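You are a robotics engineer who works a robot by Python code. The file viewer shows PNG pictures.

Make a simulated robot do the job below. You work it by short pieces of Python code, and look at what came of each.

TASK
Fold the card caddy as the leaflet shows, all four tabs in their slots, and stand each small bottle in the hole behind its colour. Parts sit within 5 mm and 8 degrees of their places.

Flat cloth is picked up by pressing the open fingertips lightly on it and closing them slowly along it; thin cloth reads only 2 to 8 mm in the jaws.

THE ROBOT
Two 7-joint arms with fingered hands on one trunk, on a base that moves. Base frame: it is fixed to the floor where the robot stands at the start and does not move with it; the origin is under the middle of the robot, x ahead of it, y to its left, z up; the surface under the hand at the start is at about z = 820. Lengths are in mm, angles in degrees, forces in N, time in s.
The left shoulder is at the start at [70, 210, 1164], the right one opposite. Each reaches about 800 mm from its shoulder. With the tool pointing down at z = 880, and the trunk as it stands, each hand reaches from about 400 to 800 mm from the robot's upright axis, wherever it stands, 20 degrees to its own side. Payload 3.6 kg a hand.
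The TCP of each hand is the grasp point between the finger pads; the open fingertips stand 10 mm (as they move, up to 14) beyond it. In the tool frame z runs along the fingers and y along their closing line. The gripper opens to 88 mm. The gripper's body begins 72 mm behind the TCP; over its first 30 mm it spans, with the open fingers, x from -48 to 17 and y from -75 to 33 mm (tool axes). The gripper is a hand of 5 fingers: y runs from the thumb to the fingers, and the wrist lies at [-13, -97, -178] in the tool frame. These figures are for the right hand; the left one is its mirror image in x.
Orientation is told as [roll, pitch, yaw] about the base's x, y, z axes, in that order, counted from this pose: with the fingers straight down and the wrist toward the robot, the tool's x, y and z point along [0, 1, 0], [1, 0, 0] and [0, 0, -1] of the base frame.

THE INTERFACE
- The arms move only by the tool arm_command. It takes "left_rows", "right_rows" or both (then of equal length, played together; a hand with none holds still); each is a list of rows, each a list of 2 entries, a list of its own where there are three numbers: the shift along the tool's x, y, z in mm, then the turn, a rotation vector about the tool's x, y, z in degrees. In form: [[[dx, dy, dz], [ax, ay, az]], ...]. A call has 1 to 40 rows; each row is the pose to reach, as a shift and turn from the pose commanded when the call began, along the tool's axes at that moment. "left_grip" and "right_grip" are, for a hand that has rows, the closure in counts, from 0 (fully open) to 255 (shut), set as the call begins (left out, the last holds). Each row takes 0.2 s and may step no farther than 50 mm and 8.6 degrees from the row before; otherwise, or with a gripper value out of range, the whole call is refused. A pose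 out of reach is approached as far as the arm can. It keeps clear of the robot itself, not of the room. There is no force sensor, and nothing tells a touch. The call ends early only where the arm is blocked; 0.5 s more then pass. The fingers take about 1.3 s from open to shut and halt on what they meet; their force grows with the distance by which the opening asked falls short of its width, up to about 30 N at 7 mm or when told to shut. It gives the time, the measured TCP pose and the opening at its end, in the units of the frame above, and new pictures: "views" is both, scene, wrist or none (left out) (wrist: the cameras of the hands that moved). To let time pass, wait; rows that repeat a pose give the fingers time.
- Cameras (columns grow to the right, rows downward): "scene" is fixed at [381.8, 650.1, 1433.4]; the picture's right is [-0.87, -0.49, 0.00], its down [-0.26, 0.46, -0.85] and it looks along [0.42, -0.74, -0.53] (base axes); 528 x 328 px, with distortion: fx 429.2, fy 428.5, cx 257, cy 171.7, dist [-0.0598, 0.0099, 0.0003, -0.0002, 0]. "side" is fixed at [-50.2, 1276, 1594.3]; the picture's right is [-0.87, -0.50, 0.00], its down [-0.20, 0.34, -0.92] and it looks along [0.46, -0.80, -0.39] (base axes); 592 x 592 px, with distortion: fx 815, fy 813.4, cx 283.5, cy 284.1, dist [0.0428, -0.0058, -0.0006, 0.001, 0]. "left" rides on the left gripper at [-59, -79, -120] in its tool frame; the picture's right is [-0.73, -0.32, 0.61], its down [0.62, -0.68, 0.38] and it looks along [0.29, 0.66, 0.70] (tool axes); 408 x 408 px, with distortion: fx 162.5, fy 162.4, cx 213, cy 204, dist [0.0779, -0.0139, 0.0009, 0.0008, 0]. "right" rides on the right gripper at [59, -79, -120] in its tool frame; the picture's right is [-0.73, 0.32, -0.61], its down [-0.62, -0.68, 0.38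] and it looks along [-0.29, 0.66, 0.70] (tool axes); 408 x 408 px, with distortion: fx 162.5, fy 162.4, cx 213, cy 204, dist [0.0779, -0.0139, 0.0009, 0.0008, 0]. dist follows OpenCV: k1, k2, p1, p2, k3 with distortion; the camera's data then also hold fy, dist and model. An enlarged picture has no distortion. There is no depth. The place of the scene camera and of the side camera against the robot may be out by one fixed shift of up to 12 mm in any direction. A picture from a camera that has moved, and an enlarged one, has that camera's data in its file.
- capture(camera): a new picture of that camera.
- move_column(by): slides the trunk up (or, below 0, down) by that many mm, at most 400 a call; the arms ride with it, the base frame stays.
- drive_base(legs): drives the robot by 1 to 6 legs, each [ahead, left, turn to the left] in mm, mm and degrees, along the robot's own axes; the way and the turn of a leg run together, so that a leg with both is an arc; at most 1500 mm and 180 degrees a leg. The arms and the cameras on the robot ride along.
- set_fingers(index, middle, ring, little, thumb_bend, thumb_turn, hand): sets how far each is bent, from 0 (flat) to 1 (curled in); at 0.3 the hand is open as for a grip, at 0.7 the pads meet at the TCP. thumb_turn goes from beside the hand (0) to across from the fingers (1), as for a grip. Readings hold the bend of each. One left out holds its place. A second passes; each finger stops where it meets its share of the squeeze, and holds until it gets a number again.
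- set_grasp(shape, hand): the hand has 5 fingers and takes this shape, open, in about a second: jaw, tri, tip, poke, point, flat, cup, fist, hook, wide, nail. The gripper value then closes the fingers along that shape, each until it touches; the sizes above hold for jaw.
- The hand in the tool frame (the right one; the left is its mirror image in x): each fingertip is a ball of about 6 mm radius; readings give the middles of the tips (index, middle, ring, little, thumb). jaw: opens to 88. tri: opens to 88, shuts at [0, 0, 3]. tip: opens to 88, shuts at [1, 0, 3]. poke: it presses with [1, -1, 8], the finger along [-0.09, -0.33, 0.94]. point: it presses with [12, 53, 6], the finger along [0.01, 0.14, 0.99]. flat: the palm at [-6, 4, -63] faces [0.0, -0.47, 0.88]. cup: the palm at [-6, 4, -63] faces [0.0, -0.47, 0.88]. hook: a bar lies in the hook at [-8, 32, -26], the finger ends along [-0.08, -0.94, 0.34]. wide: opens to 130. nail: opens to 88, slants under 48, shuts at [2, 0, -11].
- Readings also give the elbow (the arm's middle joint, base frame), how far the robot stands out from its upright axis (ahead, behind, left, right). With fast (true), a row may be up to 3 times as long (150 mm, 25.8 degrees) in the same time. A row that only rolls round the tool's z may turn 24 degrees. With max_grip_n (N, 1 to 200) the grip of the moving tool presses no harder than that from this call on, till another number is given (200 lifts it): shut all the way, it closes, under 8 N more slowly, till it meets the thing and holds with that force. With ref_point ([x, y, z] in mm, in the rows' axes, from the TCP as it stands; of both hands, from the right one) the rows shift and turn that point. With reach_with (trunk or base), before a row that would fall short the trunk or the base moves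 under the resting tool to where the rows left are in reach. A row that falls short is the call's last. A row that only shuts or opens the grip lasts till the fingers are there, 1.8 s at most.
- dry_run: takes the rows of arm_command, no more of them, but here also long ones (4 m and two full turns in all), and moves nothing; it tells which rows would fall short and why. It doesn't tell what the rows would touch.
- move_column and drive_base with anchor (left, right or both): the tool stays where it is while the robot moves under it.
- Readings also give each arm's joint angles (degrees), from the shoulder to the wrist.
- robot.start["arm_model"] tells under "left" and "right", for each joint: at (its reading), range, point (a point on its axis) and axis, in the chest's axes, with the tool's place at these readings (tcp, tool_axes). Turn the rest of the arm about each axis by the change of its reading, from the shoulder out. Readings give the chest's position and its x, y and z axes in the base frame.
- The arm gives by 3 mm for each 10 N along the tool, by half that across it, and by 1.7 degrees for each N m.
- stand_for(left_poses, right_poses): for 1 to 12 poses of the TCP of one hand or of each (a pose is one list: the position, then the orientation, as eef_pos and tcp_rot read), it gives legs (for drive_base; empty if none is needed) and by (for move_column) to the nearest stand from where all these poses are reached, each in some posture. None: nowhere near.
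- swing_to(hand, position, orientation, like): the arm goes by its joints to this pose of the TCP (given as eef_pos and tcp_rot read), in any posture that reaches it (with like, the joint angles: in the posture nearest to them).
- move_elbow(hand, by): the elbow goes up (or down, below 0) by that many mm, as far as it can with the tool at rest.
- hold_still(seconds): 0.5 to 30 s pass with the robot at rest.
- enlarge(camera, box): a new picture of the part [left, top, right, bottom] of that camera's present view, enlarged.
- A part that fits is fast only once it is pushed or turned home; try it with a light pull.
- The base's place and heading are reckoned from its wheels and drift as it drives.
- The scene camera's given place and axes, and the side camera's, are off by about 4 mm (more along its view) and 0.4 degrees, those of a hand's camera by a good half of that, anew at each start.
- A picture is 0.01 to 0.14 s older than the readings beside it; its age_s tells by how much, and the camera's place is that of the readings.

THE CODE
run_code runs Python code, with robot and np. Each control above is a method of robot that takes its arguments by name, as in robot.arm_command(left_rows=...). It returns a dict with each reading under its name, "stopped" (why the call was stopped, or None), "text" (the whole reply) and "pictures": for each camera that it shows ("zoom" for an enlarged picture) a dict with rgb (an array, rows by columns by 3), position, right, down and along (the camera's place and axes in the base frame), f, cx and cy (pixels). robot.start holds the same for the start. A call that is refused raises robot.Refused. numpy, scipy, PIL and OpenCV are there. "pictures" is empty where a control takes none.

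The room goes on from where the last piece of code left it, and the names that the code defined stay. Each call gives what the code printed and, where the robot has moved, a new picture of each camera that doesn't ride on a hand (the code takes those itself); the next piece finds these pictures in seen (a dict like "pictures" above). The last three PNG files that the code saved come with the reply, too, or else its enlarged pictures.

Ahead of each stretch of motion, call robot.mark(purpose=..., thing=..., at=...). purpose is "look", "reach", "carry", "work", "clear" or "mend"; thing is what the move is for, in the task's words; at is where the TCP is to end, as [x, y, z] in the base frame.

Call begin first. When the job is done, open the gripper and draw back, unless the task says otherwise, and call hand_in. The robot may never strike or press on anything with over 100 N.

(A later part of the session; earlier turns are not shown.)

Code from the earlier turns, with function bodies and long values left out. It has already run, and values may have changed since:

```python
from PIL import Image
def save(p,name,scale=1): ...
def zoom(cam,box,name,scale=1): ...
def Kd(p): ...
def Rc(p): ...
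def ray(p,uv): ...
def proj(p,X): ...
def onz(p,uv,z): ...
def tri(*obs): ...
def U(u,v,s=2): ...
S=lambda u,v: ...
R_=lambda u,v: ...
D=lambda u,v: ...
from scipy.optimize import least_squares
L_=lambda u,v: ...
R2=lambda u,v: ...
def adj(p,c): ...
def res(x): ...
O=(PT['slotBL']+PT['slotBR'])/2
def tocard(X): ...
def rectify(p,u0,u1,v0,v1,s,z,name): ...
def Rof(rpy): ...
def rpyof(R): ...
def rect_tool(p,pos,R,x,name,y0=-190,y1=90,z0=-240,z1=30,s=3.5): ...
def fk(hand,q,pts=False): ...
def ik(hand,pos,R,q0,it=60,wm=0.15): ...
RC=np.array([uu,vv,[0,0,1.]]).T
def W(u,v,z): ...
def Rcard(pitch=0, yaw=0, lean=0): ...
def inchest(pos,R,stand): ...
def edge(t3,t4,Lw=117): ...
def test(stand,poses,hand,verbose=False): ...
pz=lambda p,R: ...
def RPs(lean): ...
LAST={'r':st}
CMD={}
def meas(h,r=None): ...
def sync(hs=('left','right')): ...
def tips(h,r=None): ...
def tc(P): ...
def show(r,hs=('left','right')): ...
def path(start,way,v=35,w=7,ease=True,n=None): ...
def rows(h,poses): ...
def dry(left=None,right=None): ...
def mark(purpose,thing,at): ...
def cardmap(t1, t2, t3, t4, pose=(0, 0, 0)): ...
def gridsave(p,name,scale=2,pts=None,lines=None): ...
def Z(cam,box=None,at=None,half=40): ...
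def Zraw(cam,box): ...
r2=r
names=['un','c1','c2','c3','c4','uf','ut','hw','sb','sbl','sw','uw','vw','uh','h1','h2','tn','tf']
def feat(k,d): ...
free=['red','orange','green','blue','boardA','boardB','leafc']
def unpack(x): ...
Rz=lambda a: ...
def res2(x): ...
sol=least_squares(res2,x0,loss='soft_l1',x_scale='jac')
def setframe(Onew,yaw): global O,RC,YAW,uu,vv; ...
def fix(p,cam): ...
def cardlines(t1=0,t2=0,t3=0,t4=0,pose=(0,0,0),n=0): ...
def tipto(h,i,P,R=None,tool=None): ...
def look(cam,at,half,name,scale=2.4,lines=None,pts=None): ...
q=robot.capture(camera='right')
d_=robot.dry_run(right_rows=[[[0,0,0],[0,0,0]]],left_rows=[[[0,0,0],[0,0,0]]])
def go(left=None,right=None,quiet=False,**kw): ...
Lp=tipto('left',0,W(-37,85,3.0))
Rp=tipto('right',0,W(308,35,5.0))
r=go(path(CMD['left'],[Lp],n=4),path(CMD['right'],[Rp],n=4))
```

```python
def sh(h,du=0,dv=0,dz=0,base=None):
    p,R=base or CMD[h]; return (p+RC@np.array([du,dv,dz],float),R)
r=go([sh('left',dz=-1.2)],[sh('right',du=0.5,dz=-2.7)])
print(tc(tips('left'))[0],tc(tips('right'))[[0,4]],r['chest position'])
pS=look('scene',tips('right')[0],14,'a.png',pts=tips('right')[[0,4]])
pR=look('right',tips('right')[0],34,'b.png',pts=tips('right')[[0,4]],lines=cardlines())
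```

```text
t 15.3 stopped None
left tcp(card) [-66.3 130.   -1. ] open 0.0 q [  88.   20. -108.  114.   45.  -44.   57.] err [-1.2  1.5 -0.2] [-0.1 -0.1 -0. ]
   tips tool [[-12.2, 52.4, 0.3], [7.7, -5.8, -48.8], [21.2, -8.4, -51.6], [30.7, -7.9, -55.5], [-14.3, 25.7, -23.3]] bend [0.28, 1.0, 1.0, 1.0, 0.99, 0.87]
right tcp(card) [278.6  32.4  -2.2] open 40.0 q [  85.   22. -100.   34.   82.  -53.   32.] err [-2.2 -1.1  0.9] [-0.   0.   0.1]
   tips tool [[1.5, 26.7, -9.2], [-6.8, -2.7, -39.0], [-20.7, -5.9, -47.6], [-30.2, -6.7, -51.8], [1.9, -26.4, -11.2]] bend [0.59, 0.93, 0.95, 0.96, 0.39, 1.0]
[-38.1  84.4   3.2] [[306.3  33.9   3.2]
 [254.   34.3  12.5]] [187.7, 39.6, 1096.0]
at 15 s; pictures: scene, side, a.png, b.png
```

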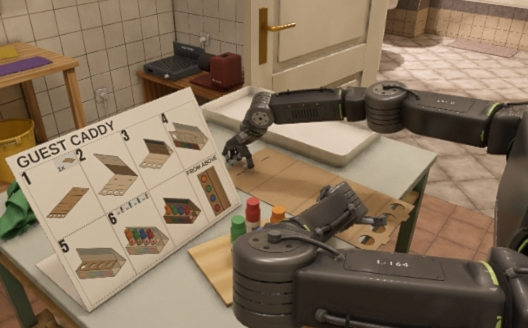

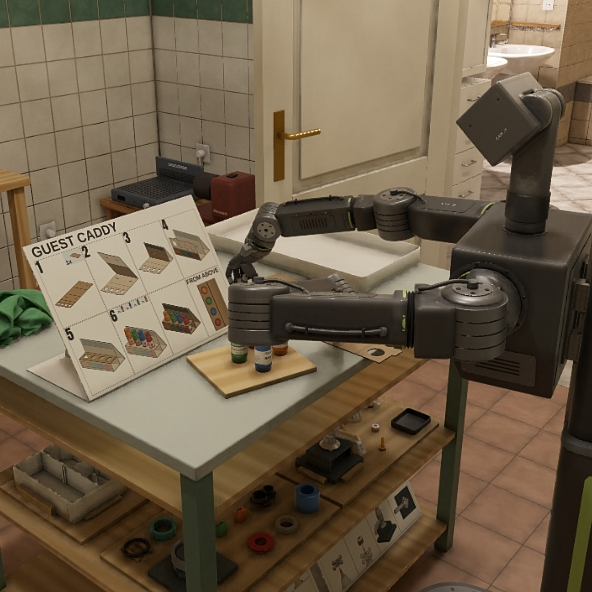

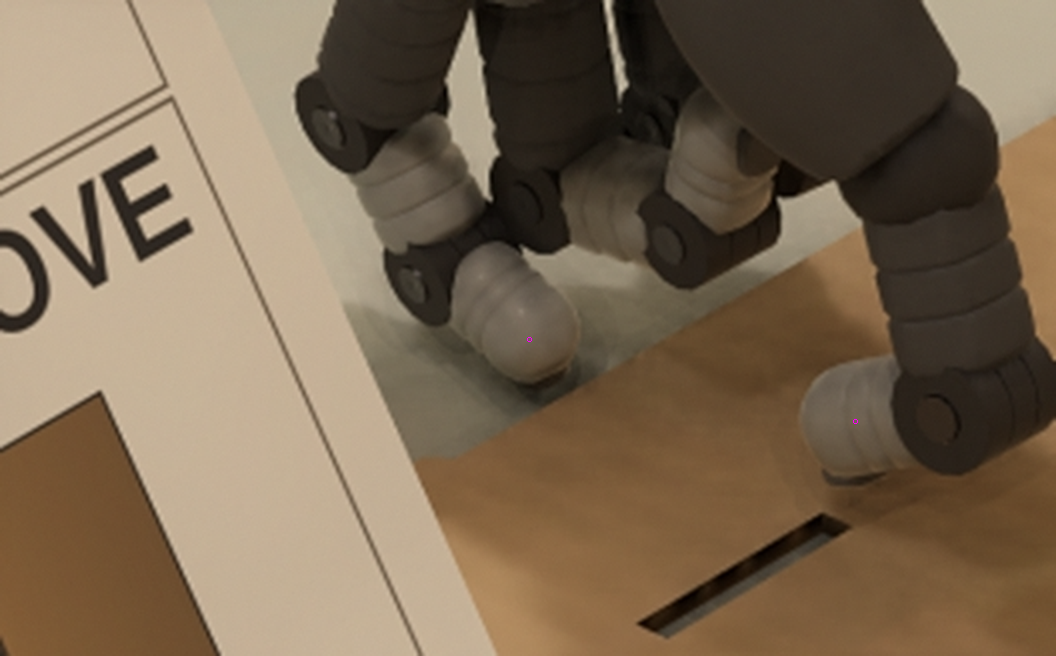

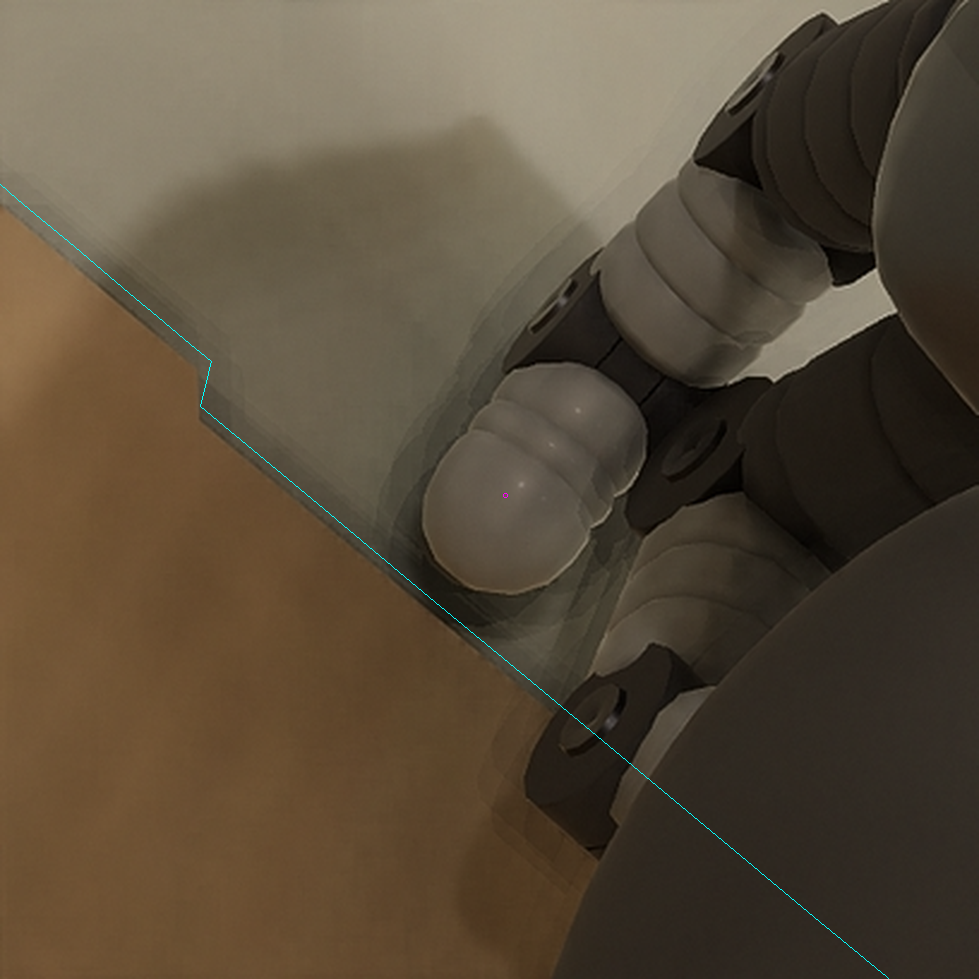

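```python
BOX=[192,174,260,242]
a0=Z('right',BOX)
mark('work','card caddy',sh('right',du=-3,dz=-2)[0])
r=go(None,[sh('right',du=-1,dz=-1.5),sh('right',du=-3,dz=-2)])
print(tc(tips('right'))[[0,4]],r['chest position'])
a1=Z('right',BOX)
Image.fromarray(np.hstack([a0['rgb'],a1['rgb']]).astype(np.uint8)).resize((1428,714),Image.LANCZOS).save('b.png')
pS=look('scene',tips('right')[0],14,'a.png',pts=tips('right')[[0,4]])
```

```text
t 16.3 stopped None
right tcp(card) [275.6  32.6  -3.9] open 40.2 q [  85.   23. -100.   36.   81.  -53.   34.] err [-2.2 -1.   1.2] [-0.   0.   0.1]
   tips tool [[1.5, 26.7, -9.2], [-6.8, -2.7, -39.0], [-20.7, -5.9, -47.6], [-30.2, -6.7, -51.8], [1.9, -26.4, -11.2]] bend [0.59, 0.93, 0.95, 0.96, 0.39, 1.0]
[[303.3  34.1   1.5]
 [251.   34.4  10.8]] [187.6, 39.6, 1096.1]
at 16 s; pictures: scene, side, b.png, a.png
```

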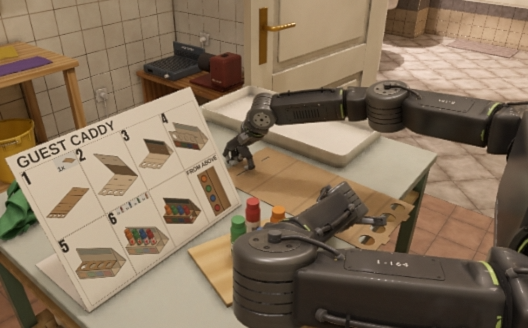

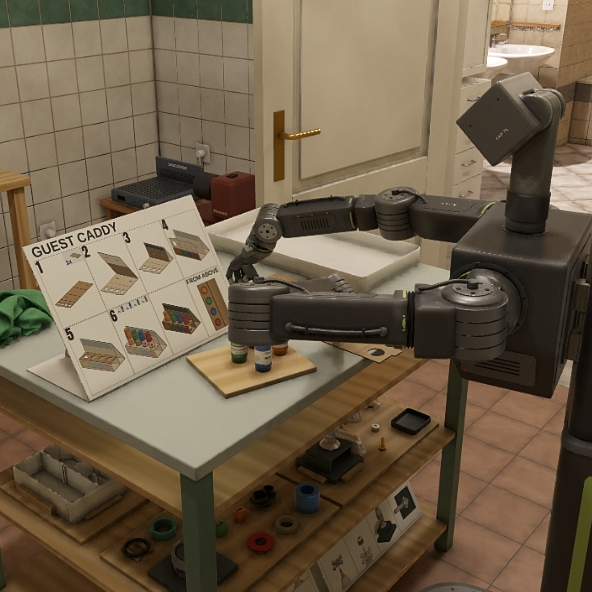

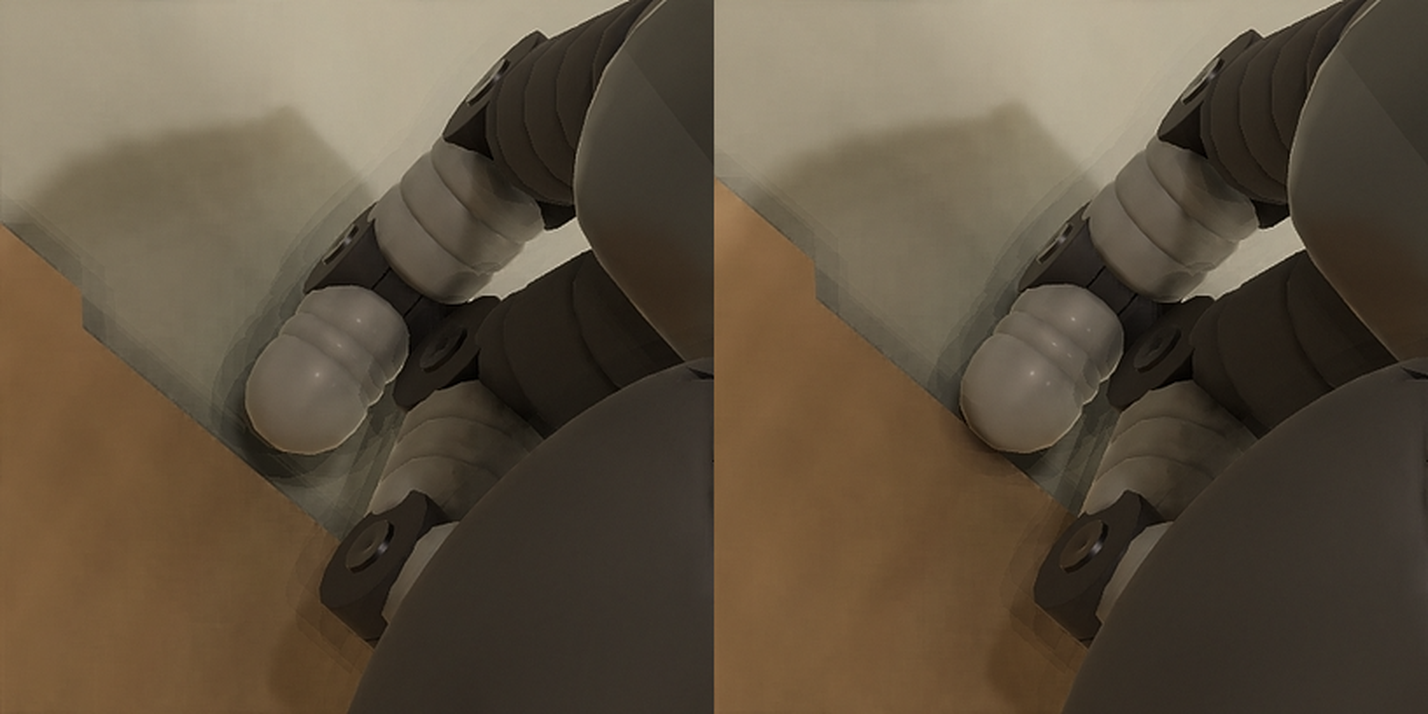

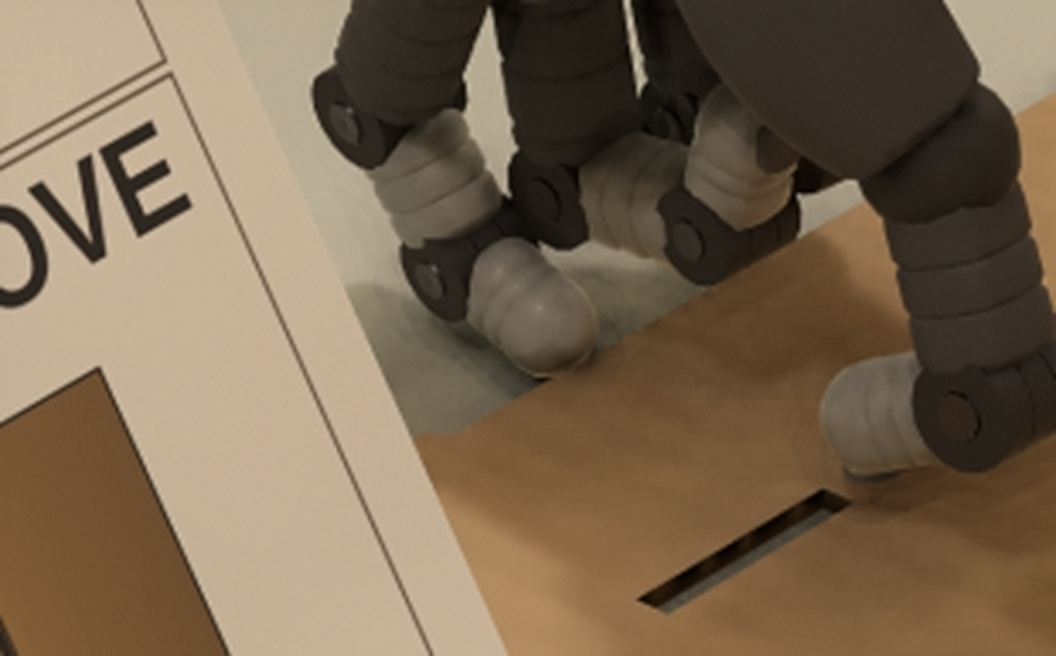

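```python
mark('work','card caddy',sh('right',du=-6,dz=-0.5)[0])
r=go(None,[sh('right',du=-3,dz=-0.5),sh('right',du=-6,dz=-0.5)])
print(tc(tips('right'))[[0,4]],tc(tips('left'))[0],r['left_fingertips'][0])
a0=a1; a1=Z('right',BOX)
Image.fromarray(np.hstack([a0['rgb'],a1['rgb']]).astype(np.uint8)).resize((1428,714),Image.LANCZOS).save('b.png')
pS=look('scene',tips('right')[0],22,'a.png',pts=tips('right')[[0,4]],lines=cardlines())
```

```text
t 17.3 stopped None
right tcp(card) [270.4  33.7  -4.8] open 40.1 q [  85.   25. -101.   40.   80.  -54.   36.] err [-1.4  0.1  0.8] [-0.2  0.3 -0.1]
   tips tool [[1.3, 25.8, -10.6], [-6.8, -2.7, -39.0], [-20.7, -5.9, -47.6], [-30.2, -6.7, -51.8], [1.9, -26.4, -11.2]] bend [0.6, 0.93, 0.95, 0.96, 0.39, 1.0]
[[297.5  34.9   2. ]
 [245.9  35.7  10. ]] [-39.   84.6   4.1] [-12.5, 51.7, -0.9]
at 17 s; pictures: scene, side, b.png, a.png
```

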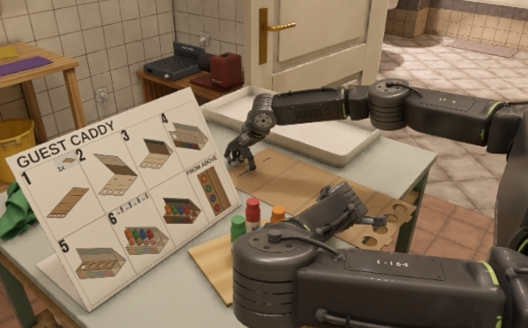

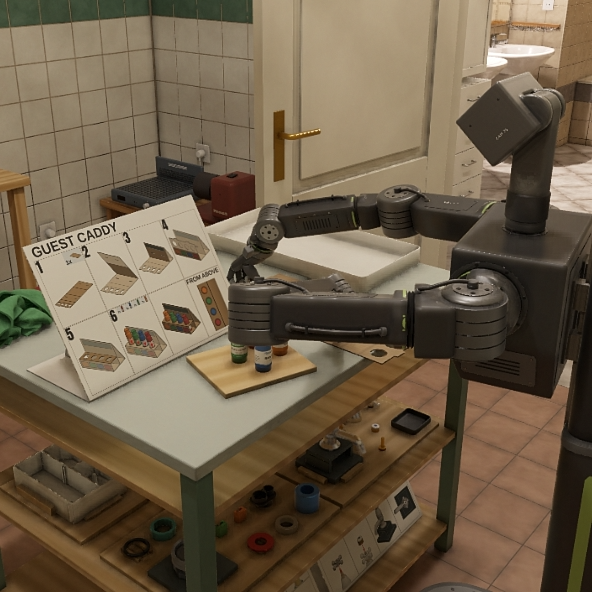

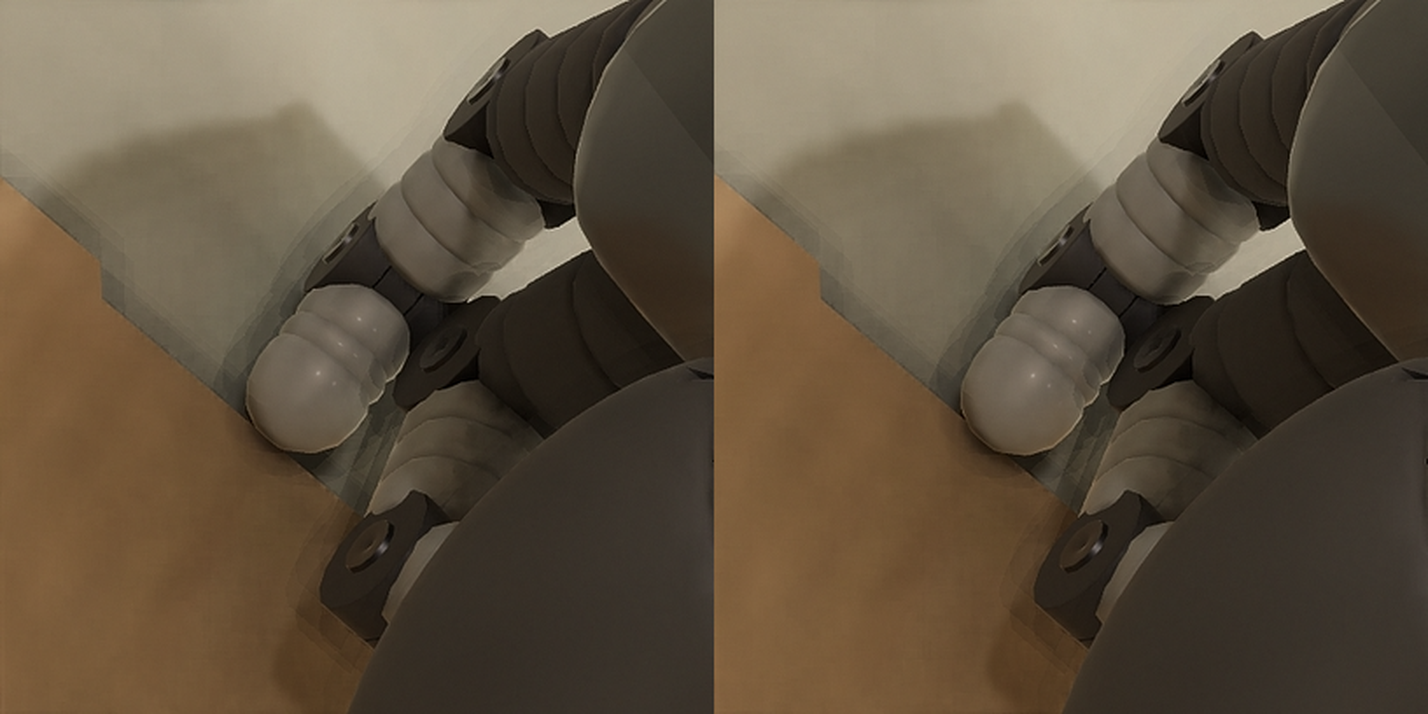

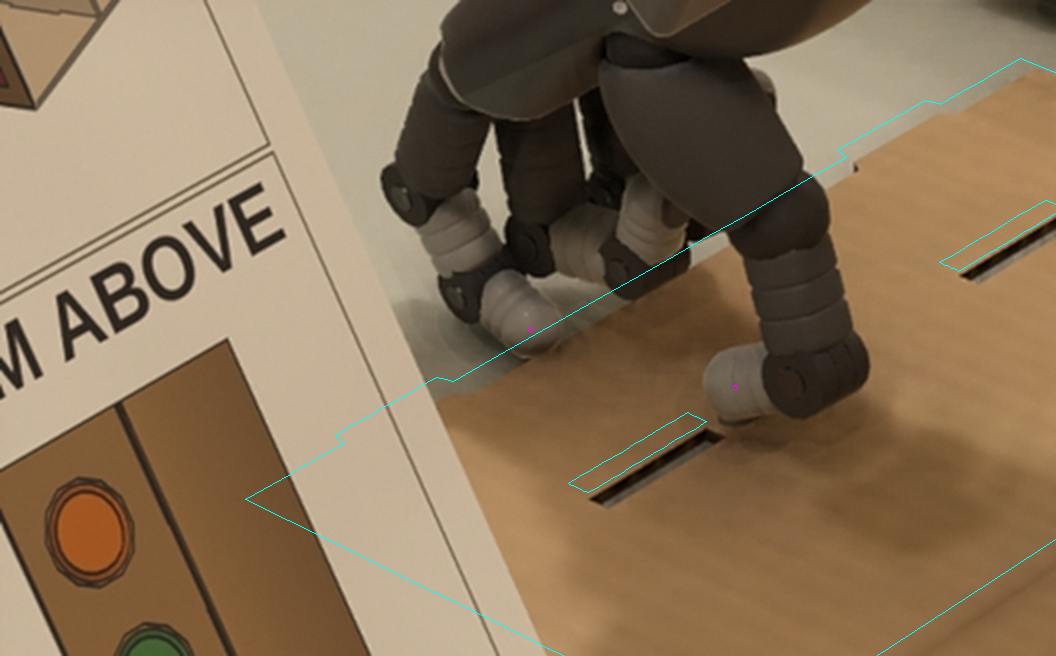

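```python
RT=np.array([1.5,26.7,-9.4])
t0=tc(CMD['right'][0]+CMD['right'][1]@RT); print(t0)
c3u=43.
def arc(a,rad,pit,v=None):
    a=np.radians(a); return tipto('right',0,W(c3u+rad*np.cos(a),t0[1] if v is None else v,t0[2]+rad*np.sin(a)),Rcard(pit),RT)
rad0=t0[0]-c3u
pr=[arc(a,rad0-d,-8+p) for a,d,p in [(0,0.3,0),(0.6,1,0),(1.6,1.7,0),(3,2.3,0),(5,3,0.5),(7.5,3.6,1),(10,4.2,2),(12,4.7,3)]]
mark('work','card caddy',pr[-1][0])
r=go([sh('left',dz=-1.5)],pr)
print(tc(tips('right'))[[0,4]],tc(tips('left'))[0])
a0=a1; a1=Z('right',BOX)
Image.fromarray(np.hstack([a0['rgb'],a1['rgb']]).astype(np.uint8)).resize((1428,714),Image.LANCZOS).save('b.png')
pS=look('scene',tips('right')[0],45,'a.png',pts=tips('right')[[0,4]],lines=cardlines(pose=(-5.5,0,0)))
```

```text
[299.5  35.   -0. ]
t 19.8 stopped None
left tcp(card) [-65.6 128.5  -1.4] open 81.1 q [  88.   20. -108.  114.   45.  -44.   57.] err [-0.5 -0.   0.9] [-0.3 -0.3 -0.1]
   tips tool [[-11.7, 52.9, -0.2], [7.7, -5.8, -48.8], [21.2, -8.4, -51.6], [30.7, -7.9, -55.5], [-14.3, 25.7, -23.3]] bend [0.29, 1.0, 1.0, 1.0, 0.99, 0.87]
right tcp(card) [259.1  32.2  46.4] open 40.4 q [  93.   32. -105.   56.   77.  -56.   46.] err [-2.8 -1.3  1.1] [ 0.   0.2 -0.1]
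   tips tool [[1.3, 25.8, -10.6], [-6.8, -2.7, -39.0], [-20.7, -5.9, -47.6], [-30.2, -6.7, -51.8], [1.9, -26.4, -11.2]] bend [0.6, 0.93, 0.95, 0.96, 0.39, 1.0]
[[285.8  33.4  54.6]
 [233.8  34.2  59.9]] [-36.8  82.9   3.6]
at 20 s; pictures: scene, side, b.png, a.png
```

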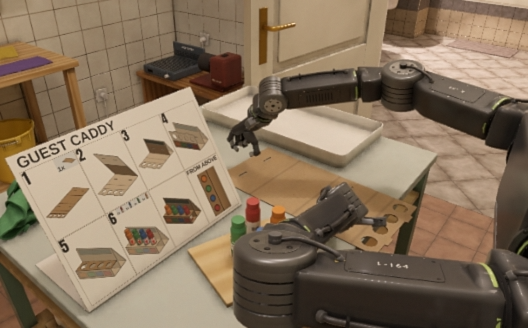

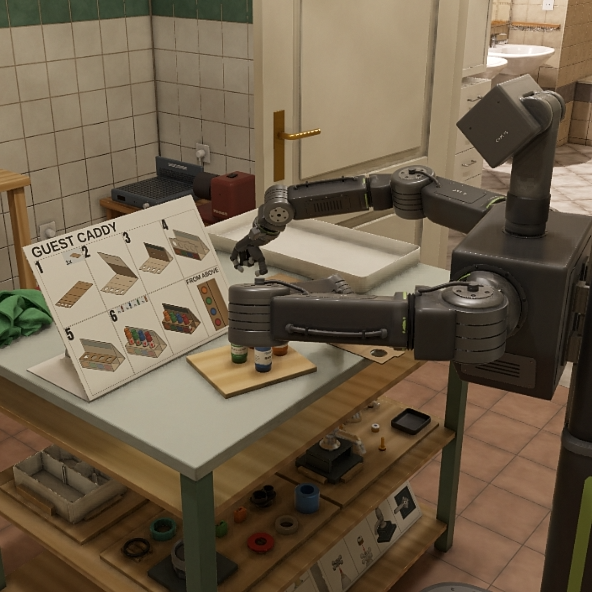

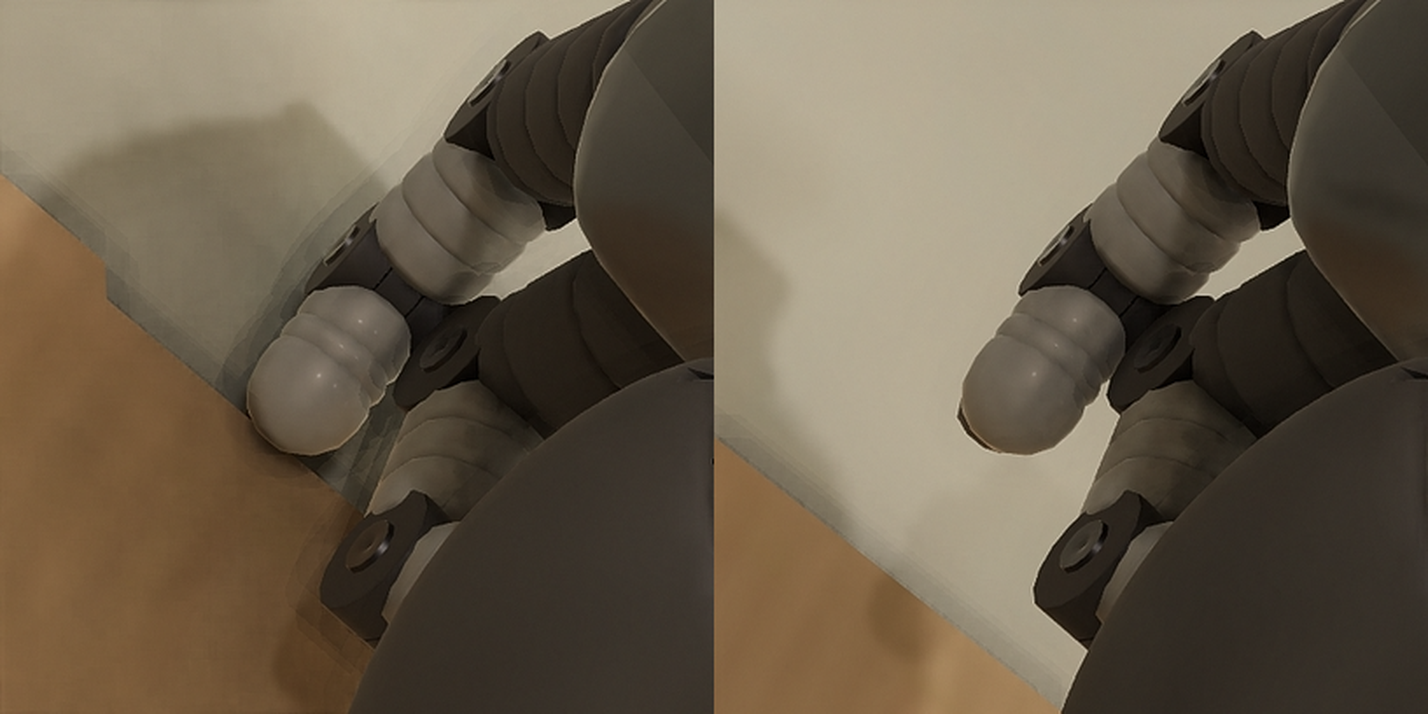

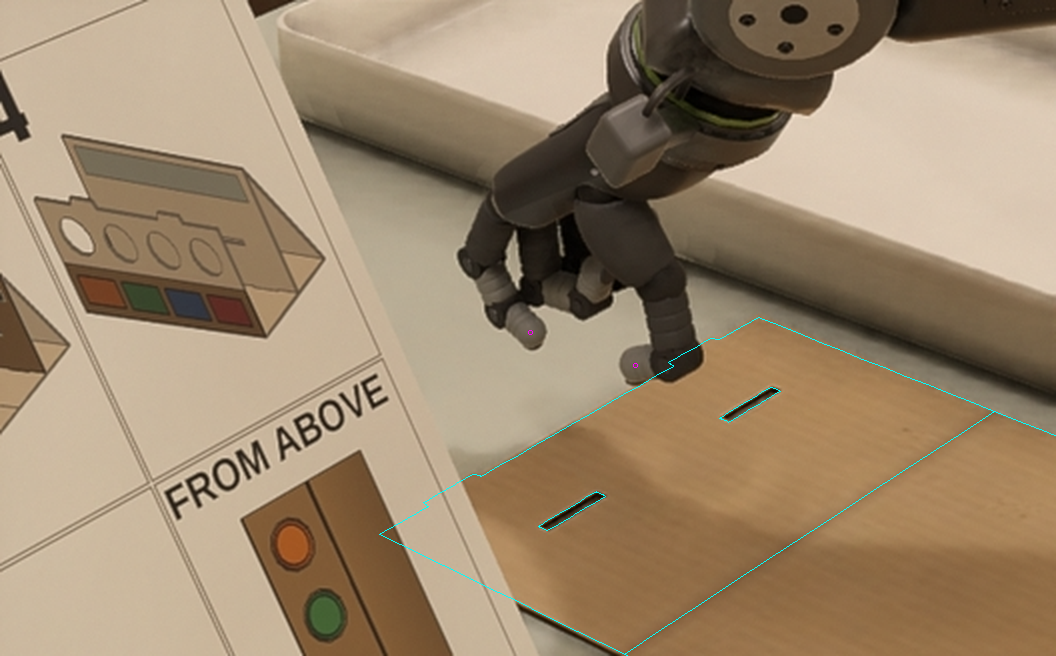

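```python
def test(stand,poses,hand,verbose=False):
    q=LAST['r'][hand+'_joint angles']; out=[]
    for p,R in poses:
        q,e,m=ik(hand,*inchest(p,R,stand),q,it=40); out.append(m if e<2 else -e)
        if verbose: print(q.round(0),round(e,1),round(m))
    return np.array(out).round(0)
LT=np.array([-11.7,52.3,-0.2])
LPs=[tipto('left',0,W(u,85,3),Rcard(5,-45),LT) for u in (-37,-90,-145)]
FT=np.array([-5,28,7.])
for zt_ in (1096,1140,1180,1230):
    s=(187.6,39.6,2.85,zt_); print(zt_,test(s,LPs,'left'))
    for pit,lean in ((-30,0),(-30,-15),(-20,0),(-20,-15)):
        P=[tipto('right',0,W(u,10,z),Rcard(pit,0,lean),FT) for u,z in((200,30),(175,45),(220,40),(205,130),(240,150))]
        print('   ',pit,lean,test(s,P,'right'))
pL=Z('left'); 
rectify(Z('left',[220,20,408,300]),-200,60,-150,220,3,-4.2+O[2],'a.png')
save(pL,'b.png',2)
```

```text
1096 [30. 19.  9.]
    -30 0 [ 5.  6.  3. -2. -7.]
    -30 -15 [10. 10.  7.  2. -7.]
    -20 0 [12. 11. 11.  6.  3.]
    -20 -15 [18. 16. 16. 10.  7.]
1140 [32. 23. 13.]
    -30 0 [ 8.  8.  6.  1. -7.]
    -30 -15 [13. 13. 10.  5. -1.]
    -20 0 [15. 13. 14.  8.  7.]
    -20 -15 [21. 19. 19. 13. 11.]
1180 [34. 26. 18.]
    -30 0 [11. 11.  9.  4. -2.]
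    -30 -15 [15. 15. 13.  8.  3.]
    -20 0 [17. 16. 16. 11.  9.]
    -20 -15 [24. 22. 22. 15. 13.]
1230 [39. 30. 24.]
    -30 0 [14. 13. 11.  7.  1.]
    -30 -15 [19. 18. 15. 11.  6.]
    -20 0 [21. 18. 19. 13. 12.]
    -20 -15 [29. 26. 25. 18. 17.]
at 20 s; pictures: a.png, b.png
```

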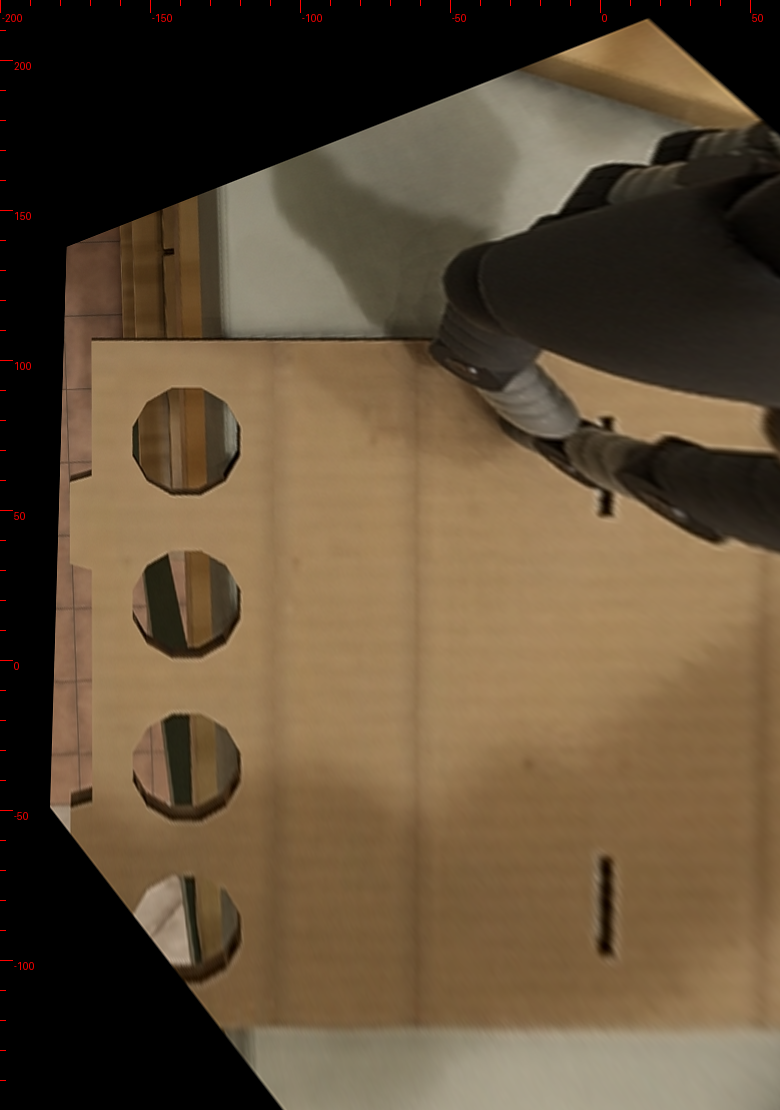

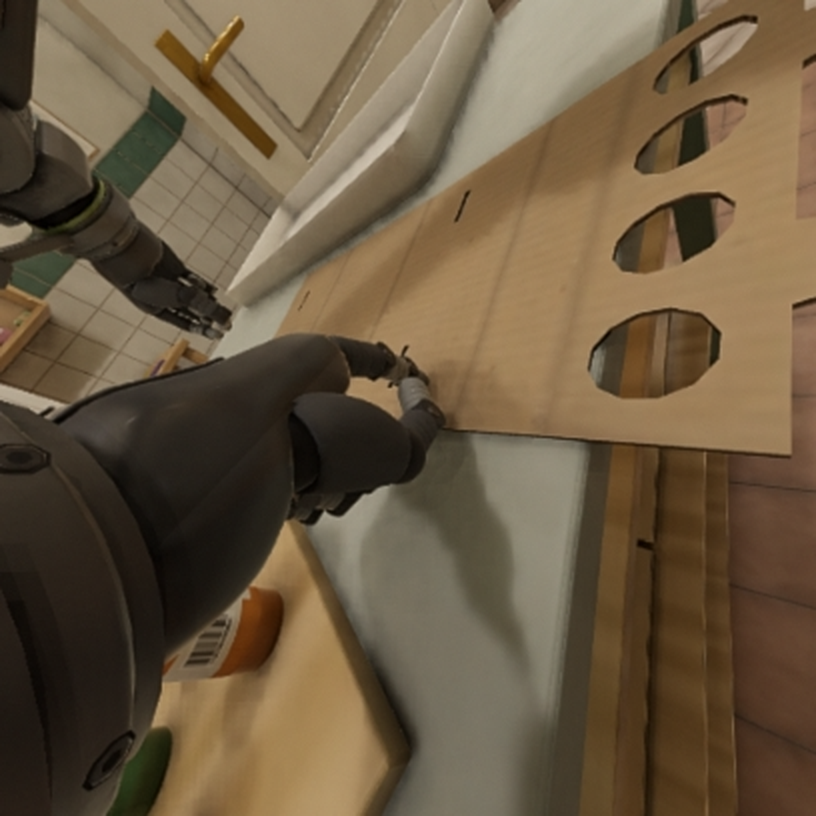

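```python
cmdL_off=CMD['left'][0]-meas('left')[0]
mark('mend','card caddy',W(225,10,80))
r=robot.move_column(by=95,anchor='left'); LAST['r']=r; show(r); print(r['chest position'])
r=robot.set_grasp(shape='jaw',hand='right'); LAST['r']=r; sync(['right']); show(r)
d_=robot.dry_run(right_rows=[[[0,0,0],[0,0,0]]],left_rows=[[[0,0,0],[0,0,0]]]); print(d_['text']); print(tips('left')[0],tips('right')[0], CMD['left'][0]+CMD['left'][1]@np.array(r['left_fingertips'][0]))
```

```text
t 21.8 stopped None
left tcp(card) [-65.7 128.1  -1.5] open 81.1 q [  76.   18. -112.  105.   31.  -40.   58.] err [-0.6 -0.5  0.8] [-0.3 -0.3 -0. ]
   tips tool [[-11.1, 53.3, 0.1], [7.7, -5.8, -48.8], [21.2, -8.4, -51.6], [30.7, -7.9, -55.5], [-14.3, 25.7, -23.3]] bend [0.29, 1.0, 1.0, 1.0, 0.99, 0.87]
right tcp(card) [259.4  31.5 142. ] open 40.4 q [  93.   32. -105.   56.   77.  -56.   46.] err [-2.5 -2.  96.7] [ 0.   0.3 -0.1]
   tips tool [[1.3, 25.8, -10.6], [-6.8, -2.7, -39.0], [-20.7, -5.9, -47.6], [-30.2, -6.7, -51.8], [1.9, -26.4, -11.2]] bend [0.6, 0.93, 0.95, 0.96, 0.39, 1.0]
[187.5, 39.4, 1187.5]
t 22.7 stopped None
left tcp(card) [-65.8 128.1  -1.4] open 81.1 q [  76.   18. -112.  105.   31.  -40.   58.] err [-0.7 -0.5  0.9] [-0.3 -0.3 -0. ]
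   tips tool [[-11.1, 53.3, 0.1], [7.7, -5.8, -48.8], [21.2, -8.4, -51.6], [30.7, -7.9, -55.5], [-14.3, 25.7, -23.3]] bend [0.29, 1.0, 1.0, 1.0, 0.99, 0.87]
right tcp(card) [257.2  32.4 141.4] open 81.2 q [  93.   32. -105.   56.   77.  -56.   46.] err [0. 0. 0.] [0. 0. 0.]
   tips tool [[5.0, 46.7, 2.3], [-8.3, 45.6, 2.2], [-24.3, 42.4, 2.3], [-36.5, 39.5, -12.7], [1.1, -50.5, 0.2]] bend [0.32, 0.35, 0.36, 0.42, 0.2, 0.96]
every row is in reach
left fingertips at the last pose, as now bent (base frame): [[622.0, -87.0, 826.0], [603.0, -24.0, 868.0], [612.0, -15.0, 872.0], [621.0, -9.0, 876.0], [603.0, -65.0, 846.0]]
right fingertips at the last pose, as now bent (base frame): [[951.0, -197.0, 958.0], [947.0, -211.0, 958.0], [943.0, -224.0, 960.0], [938.0, -236.0, 974.0], [854.0, -182.0, 968.0]]
[621.9 -87.6 827.1] [ 946.7 -197.2  958.6] [622.8 -87.3 825.8]
at 23 s; pictures: scene, side
```

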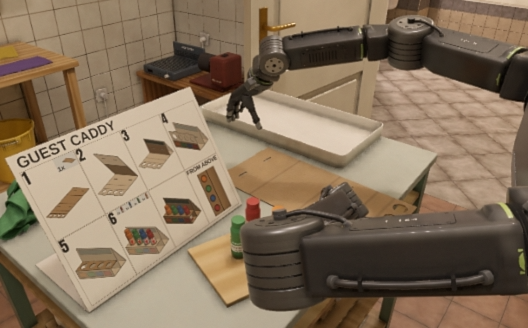

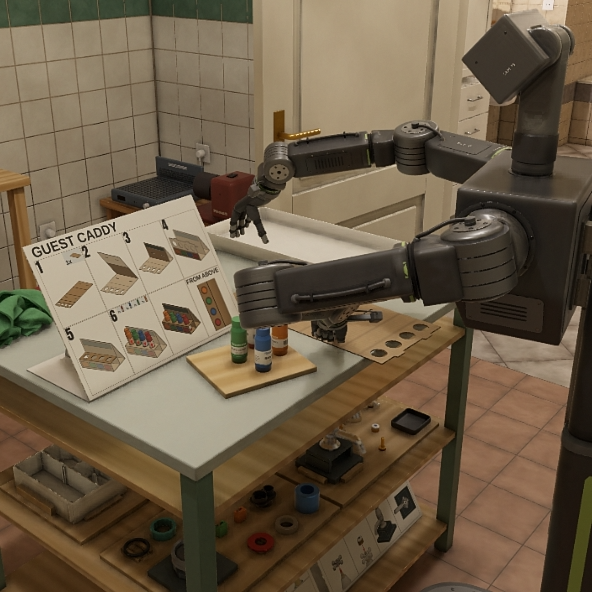

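```python
L0=CMD['left']
FT=np.array([-2,31,6.])
Rw=tipto('right',0,W(212,0,80),Rcard(-25,0,-8),FT)
pl=path(CMD['left'],[sh('left',du=-108)],n=10); pr=path(CMD['right'],[Rw],n=10)
dry(pl,pr)
mark('mend','card caddy',pl[-1][0])
r=go(pl,pr,right_grip=110)
print(tc(tips('right')),tc(tips('left'))[0])
pS=look('scene',W(50,0,30),85,'a.png',lines=cardlines(pose=(-113.5,0,0)))
pR=Z('right'); gridsave(pR,'b.png',2.4,lines=cardlines(pose=(-113.5,0,0)))
pL=Z('left'); gridsave(pL,'c.png',2.4,lines=cardlines(pose=(-113.5,0,0)))
```

```text
every row is in reach
left fingertips at the last pose, as now bent (base frame): [[516.0, -66.0, 825.0], [497.0, -3.0, 868.0], [506.0, 6.0, 872.0], [515.0, 12.0, 876.0], [497.0, -44.0, 846.0]]
right fingertips at the last pose, as now bent (base frame): [[871.0, -213.0, 900.0], [867.0, -226.0, 898.0], [862.0, -240.0, 899.0], [861.0, -255.0, 912.0], [783.0, -200.0, 943.0]]
t 26.1 stopped None
left tcp(card) [-171.7  126.8   -1.5] open 0.0 q [  67.   23. -112.  125.   15.  -56.   66.] err [ 1.4 -1.7  0.8] [-0.3 -0.4  0.1]
   tips tool [[-12.8, 53.7, 0.1], [7.7, -5.8, -48.8], [21.2, -8.4, -51.6], [30.7, -7.9, -55.5], [-14.3, 25.7, -23.3]] bend [0.29, 1.0, 1.0, 1.0, 0.99, 0.87]
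right tcp(card) [187.4   1.6  97.9] open 49.3 q [ 88.  39. -99.  59.  92. -66.  38.] err [ 0.9  0.4 -0.9] [-0.4  0.1  0.2]
   tips tool [[5.2, 30.7, 3.2], [-8.6, 31.3, 2.8], [-22.8, 31.9, 1.4], [-36.5, 34.6, -10.1], [-0.1, -31.2, 2.4]] bend [0.48, 0.47, 0.47, 0.47, 0.48, 1.0]
[[214.2   7.2  82.6]
 [214.1  -6.5  81.1]
 [214.5 -20.8  80.4]
 [221.  -35.9  87.9]
 [158.2   1.8 109. ]] [-142.9   80.     3.3]
at 26 s; pictures: scene, side, a.png, b.png, c.png
```

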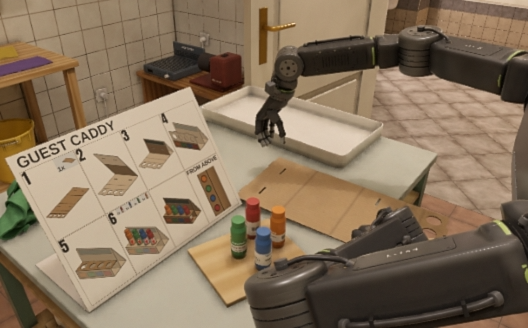

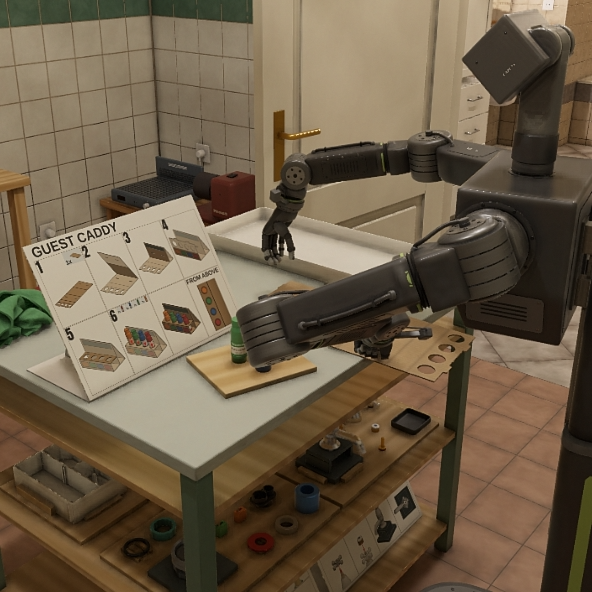

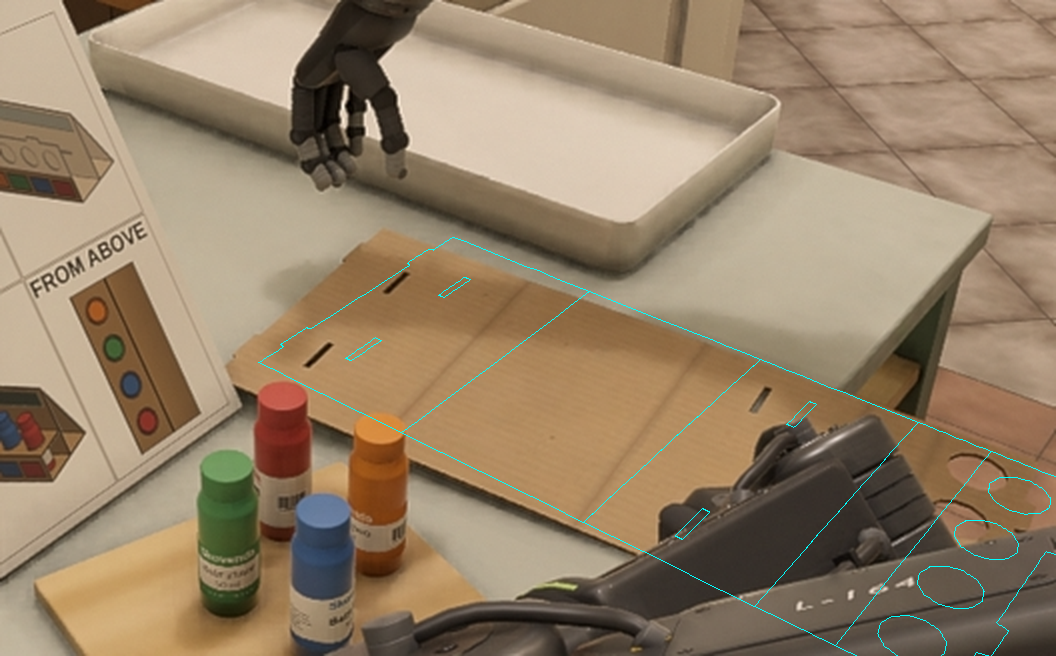

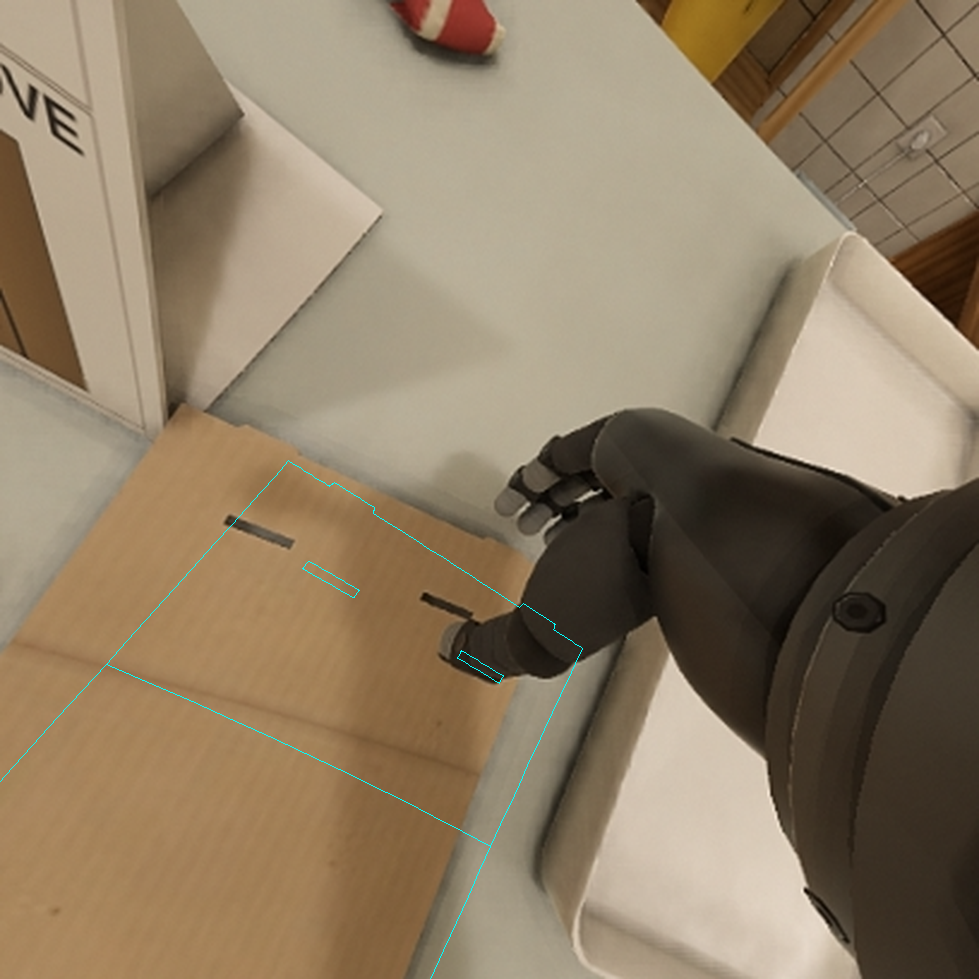

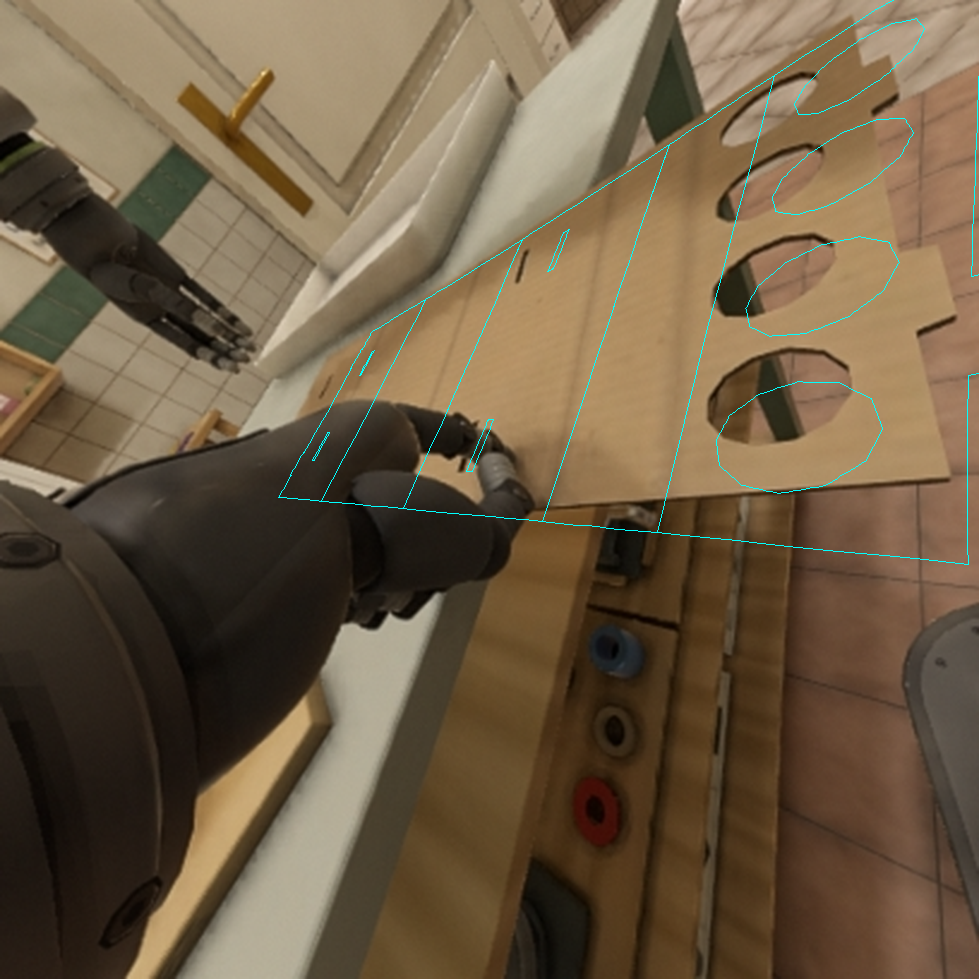

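```python
def res3(x):
    r=res2(x); o_=unpack(x); return np.append(r,(o_['c1'][2]-822.2)/0.35)
sol=least_squares(res3,sol.x,loss='soft_l1',x_scale='jac'); o=unpack(sol.x)
np.set_printoptions(precision=2)
print(np.sqrt(np.mean(sol.fun**2))); print(o['C'].reshape(4,6),o['sh'],o['c0'],o['c1']); DM=dict(zip(names,o['d'].round(1))); print({k:float(v) for k,v in DM.items()})
np.set_printoptions(precision=1)
Cn=o['C'].reshape(4,6).copy(); Cn[:2,:3]+=o['sh']; HC={'left':Cn[2],'right':Cn[3]}
O0,yaw0=o['c0'][:3].copy(),o['c0'][3]; setframe(o['c1'][:3],o['c1'][3])
BOT={k:Rz(yaw0).T@(X-O0) for k,X in zip(free,o['P'].reshape(-1,3))}; print(BOT)
pS=Z('scene',[230,140,400,260]); save(pS,'a.png',2)
pR=Z('right',[0,150,240,390]); save(pR,'b.png',2.4)
pD=Z('side',[350,300,490,400]); save(pD,'c.png',1.6)
```

```text
0.5820072313533082
[[ 1.31  0.69 -1.84 -0.05 -0.02 -0.18]
 [-1.16  0.03  1.18  0.01 -0.18  0.08]
 [ 0.67 -0.19  4.64 -0.1  -0.25  0.08]
 [-0.13 -0.48  0.39 -0.21  0.28 -0.17]] [ 0.49  3.2  -1.99] [ 639.8  -179.16  822.41  -11.12] [ 641.89 -176.29  822.34  -11.05]
{'un': -162.9, 'c1': -104.9, 'c2': -59.0, 'c3': 48.5, 'c4': 179.6, 'uf': 297.9, 'ut': 301.3, 'hw': 109.2, 'sb': 69.8, 'sbl': 15.9, 'sw': 2.4, 'uw': 255.4, 'vw': 51.8, 'uh': -133.3, 'h1': 77.9, 'h2': 25.8, 'tn': -169.9, 'tf': 13.2}
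{'red': array([ 57.2, 231. ,  98.4]), 'orange': array([ -0.2, 220.2,  98.4]), 'green': array([ 39. , 295.1,  98.5]), 'blue': array([-20.3, 290.5,  98.5]), 'boardA': array([-90.9, 214.6,   7.9]), 'boardB': array([ 68.8, 163.7,   7.6]), 'leafc': array([159.9, 155.3,  -1.4])}
at 26 s; pictures: a.png, b.png, c.png
```

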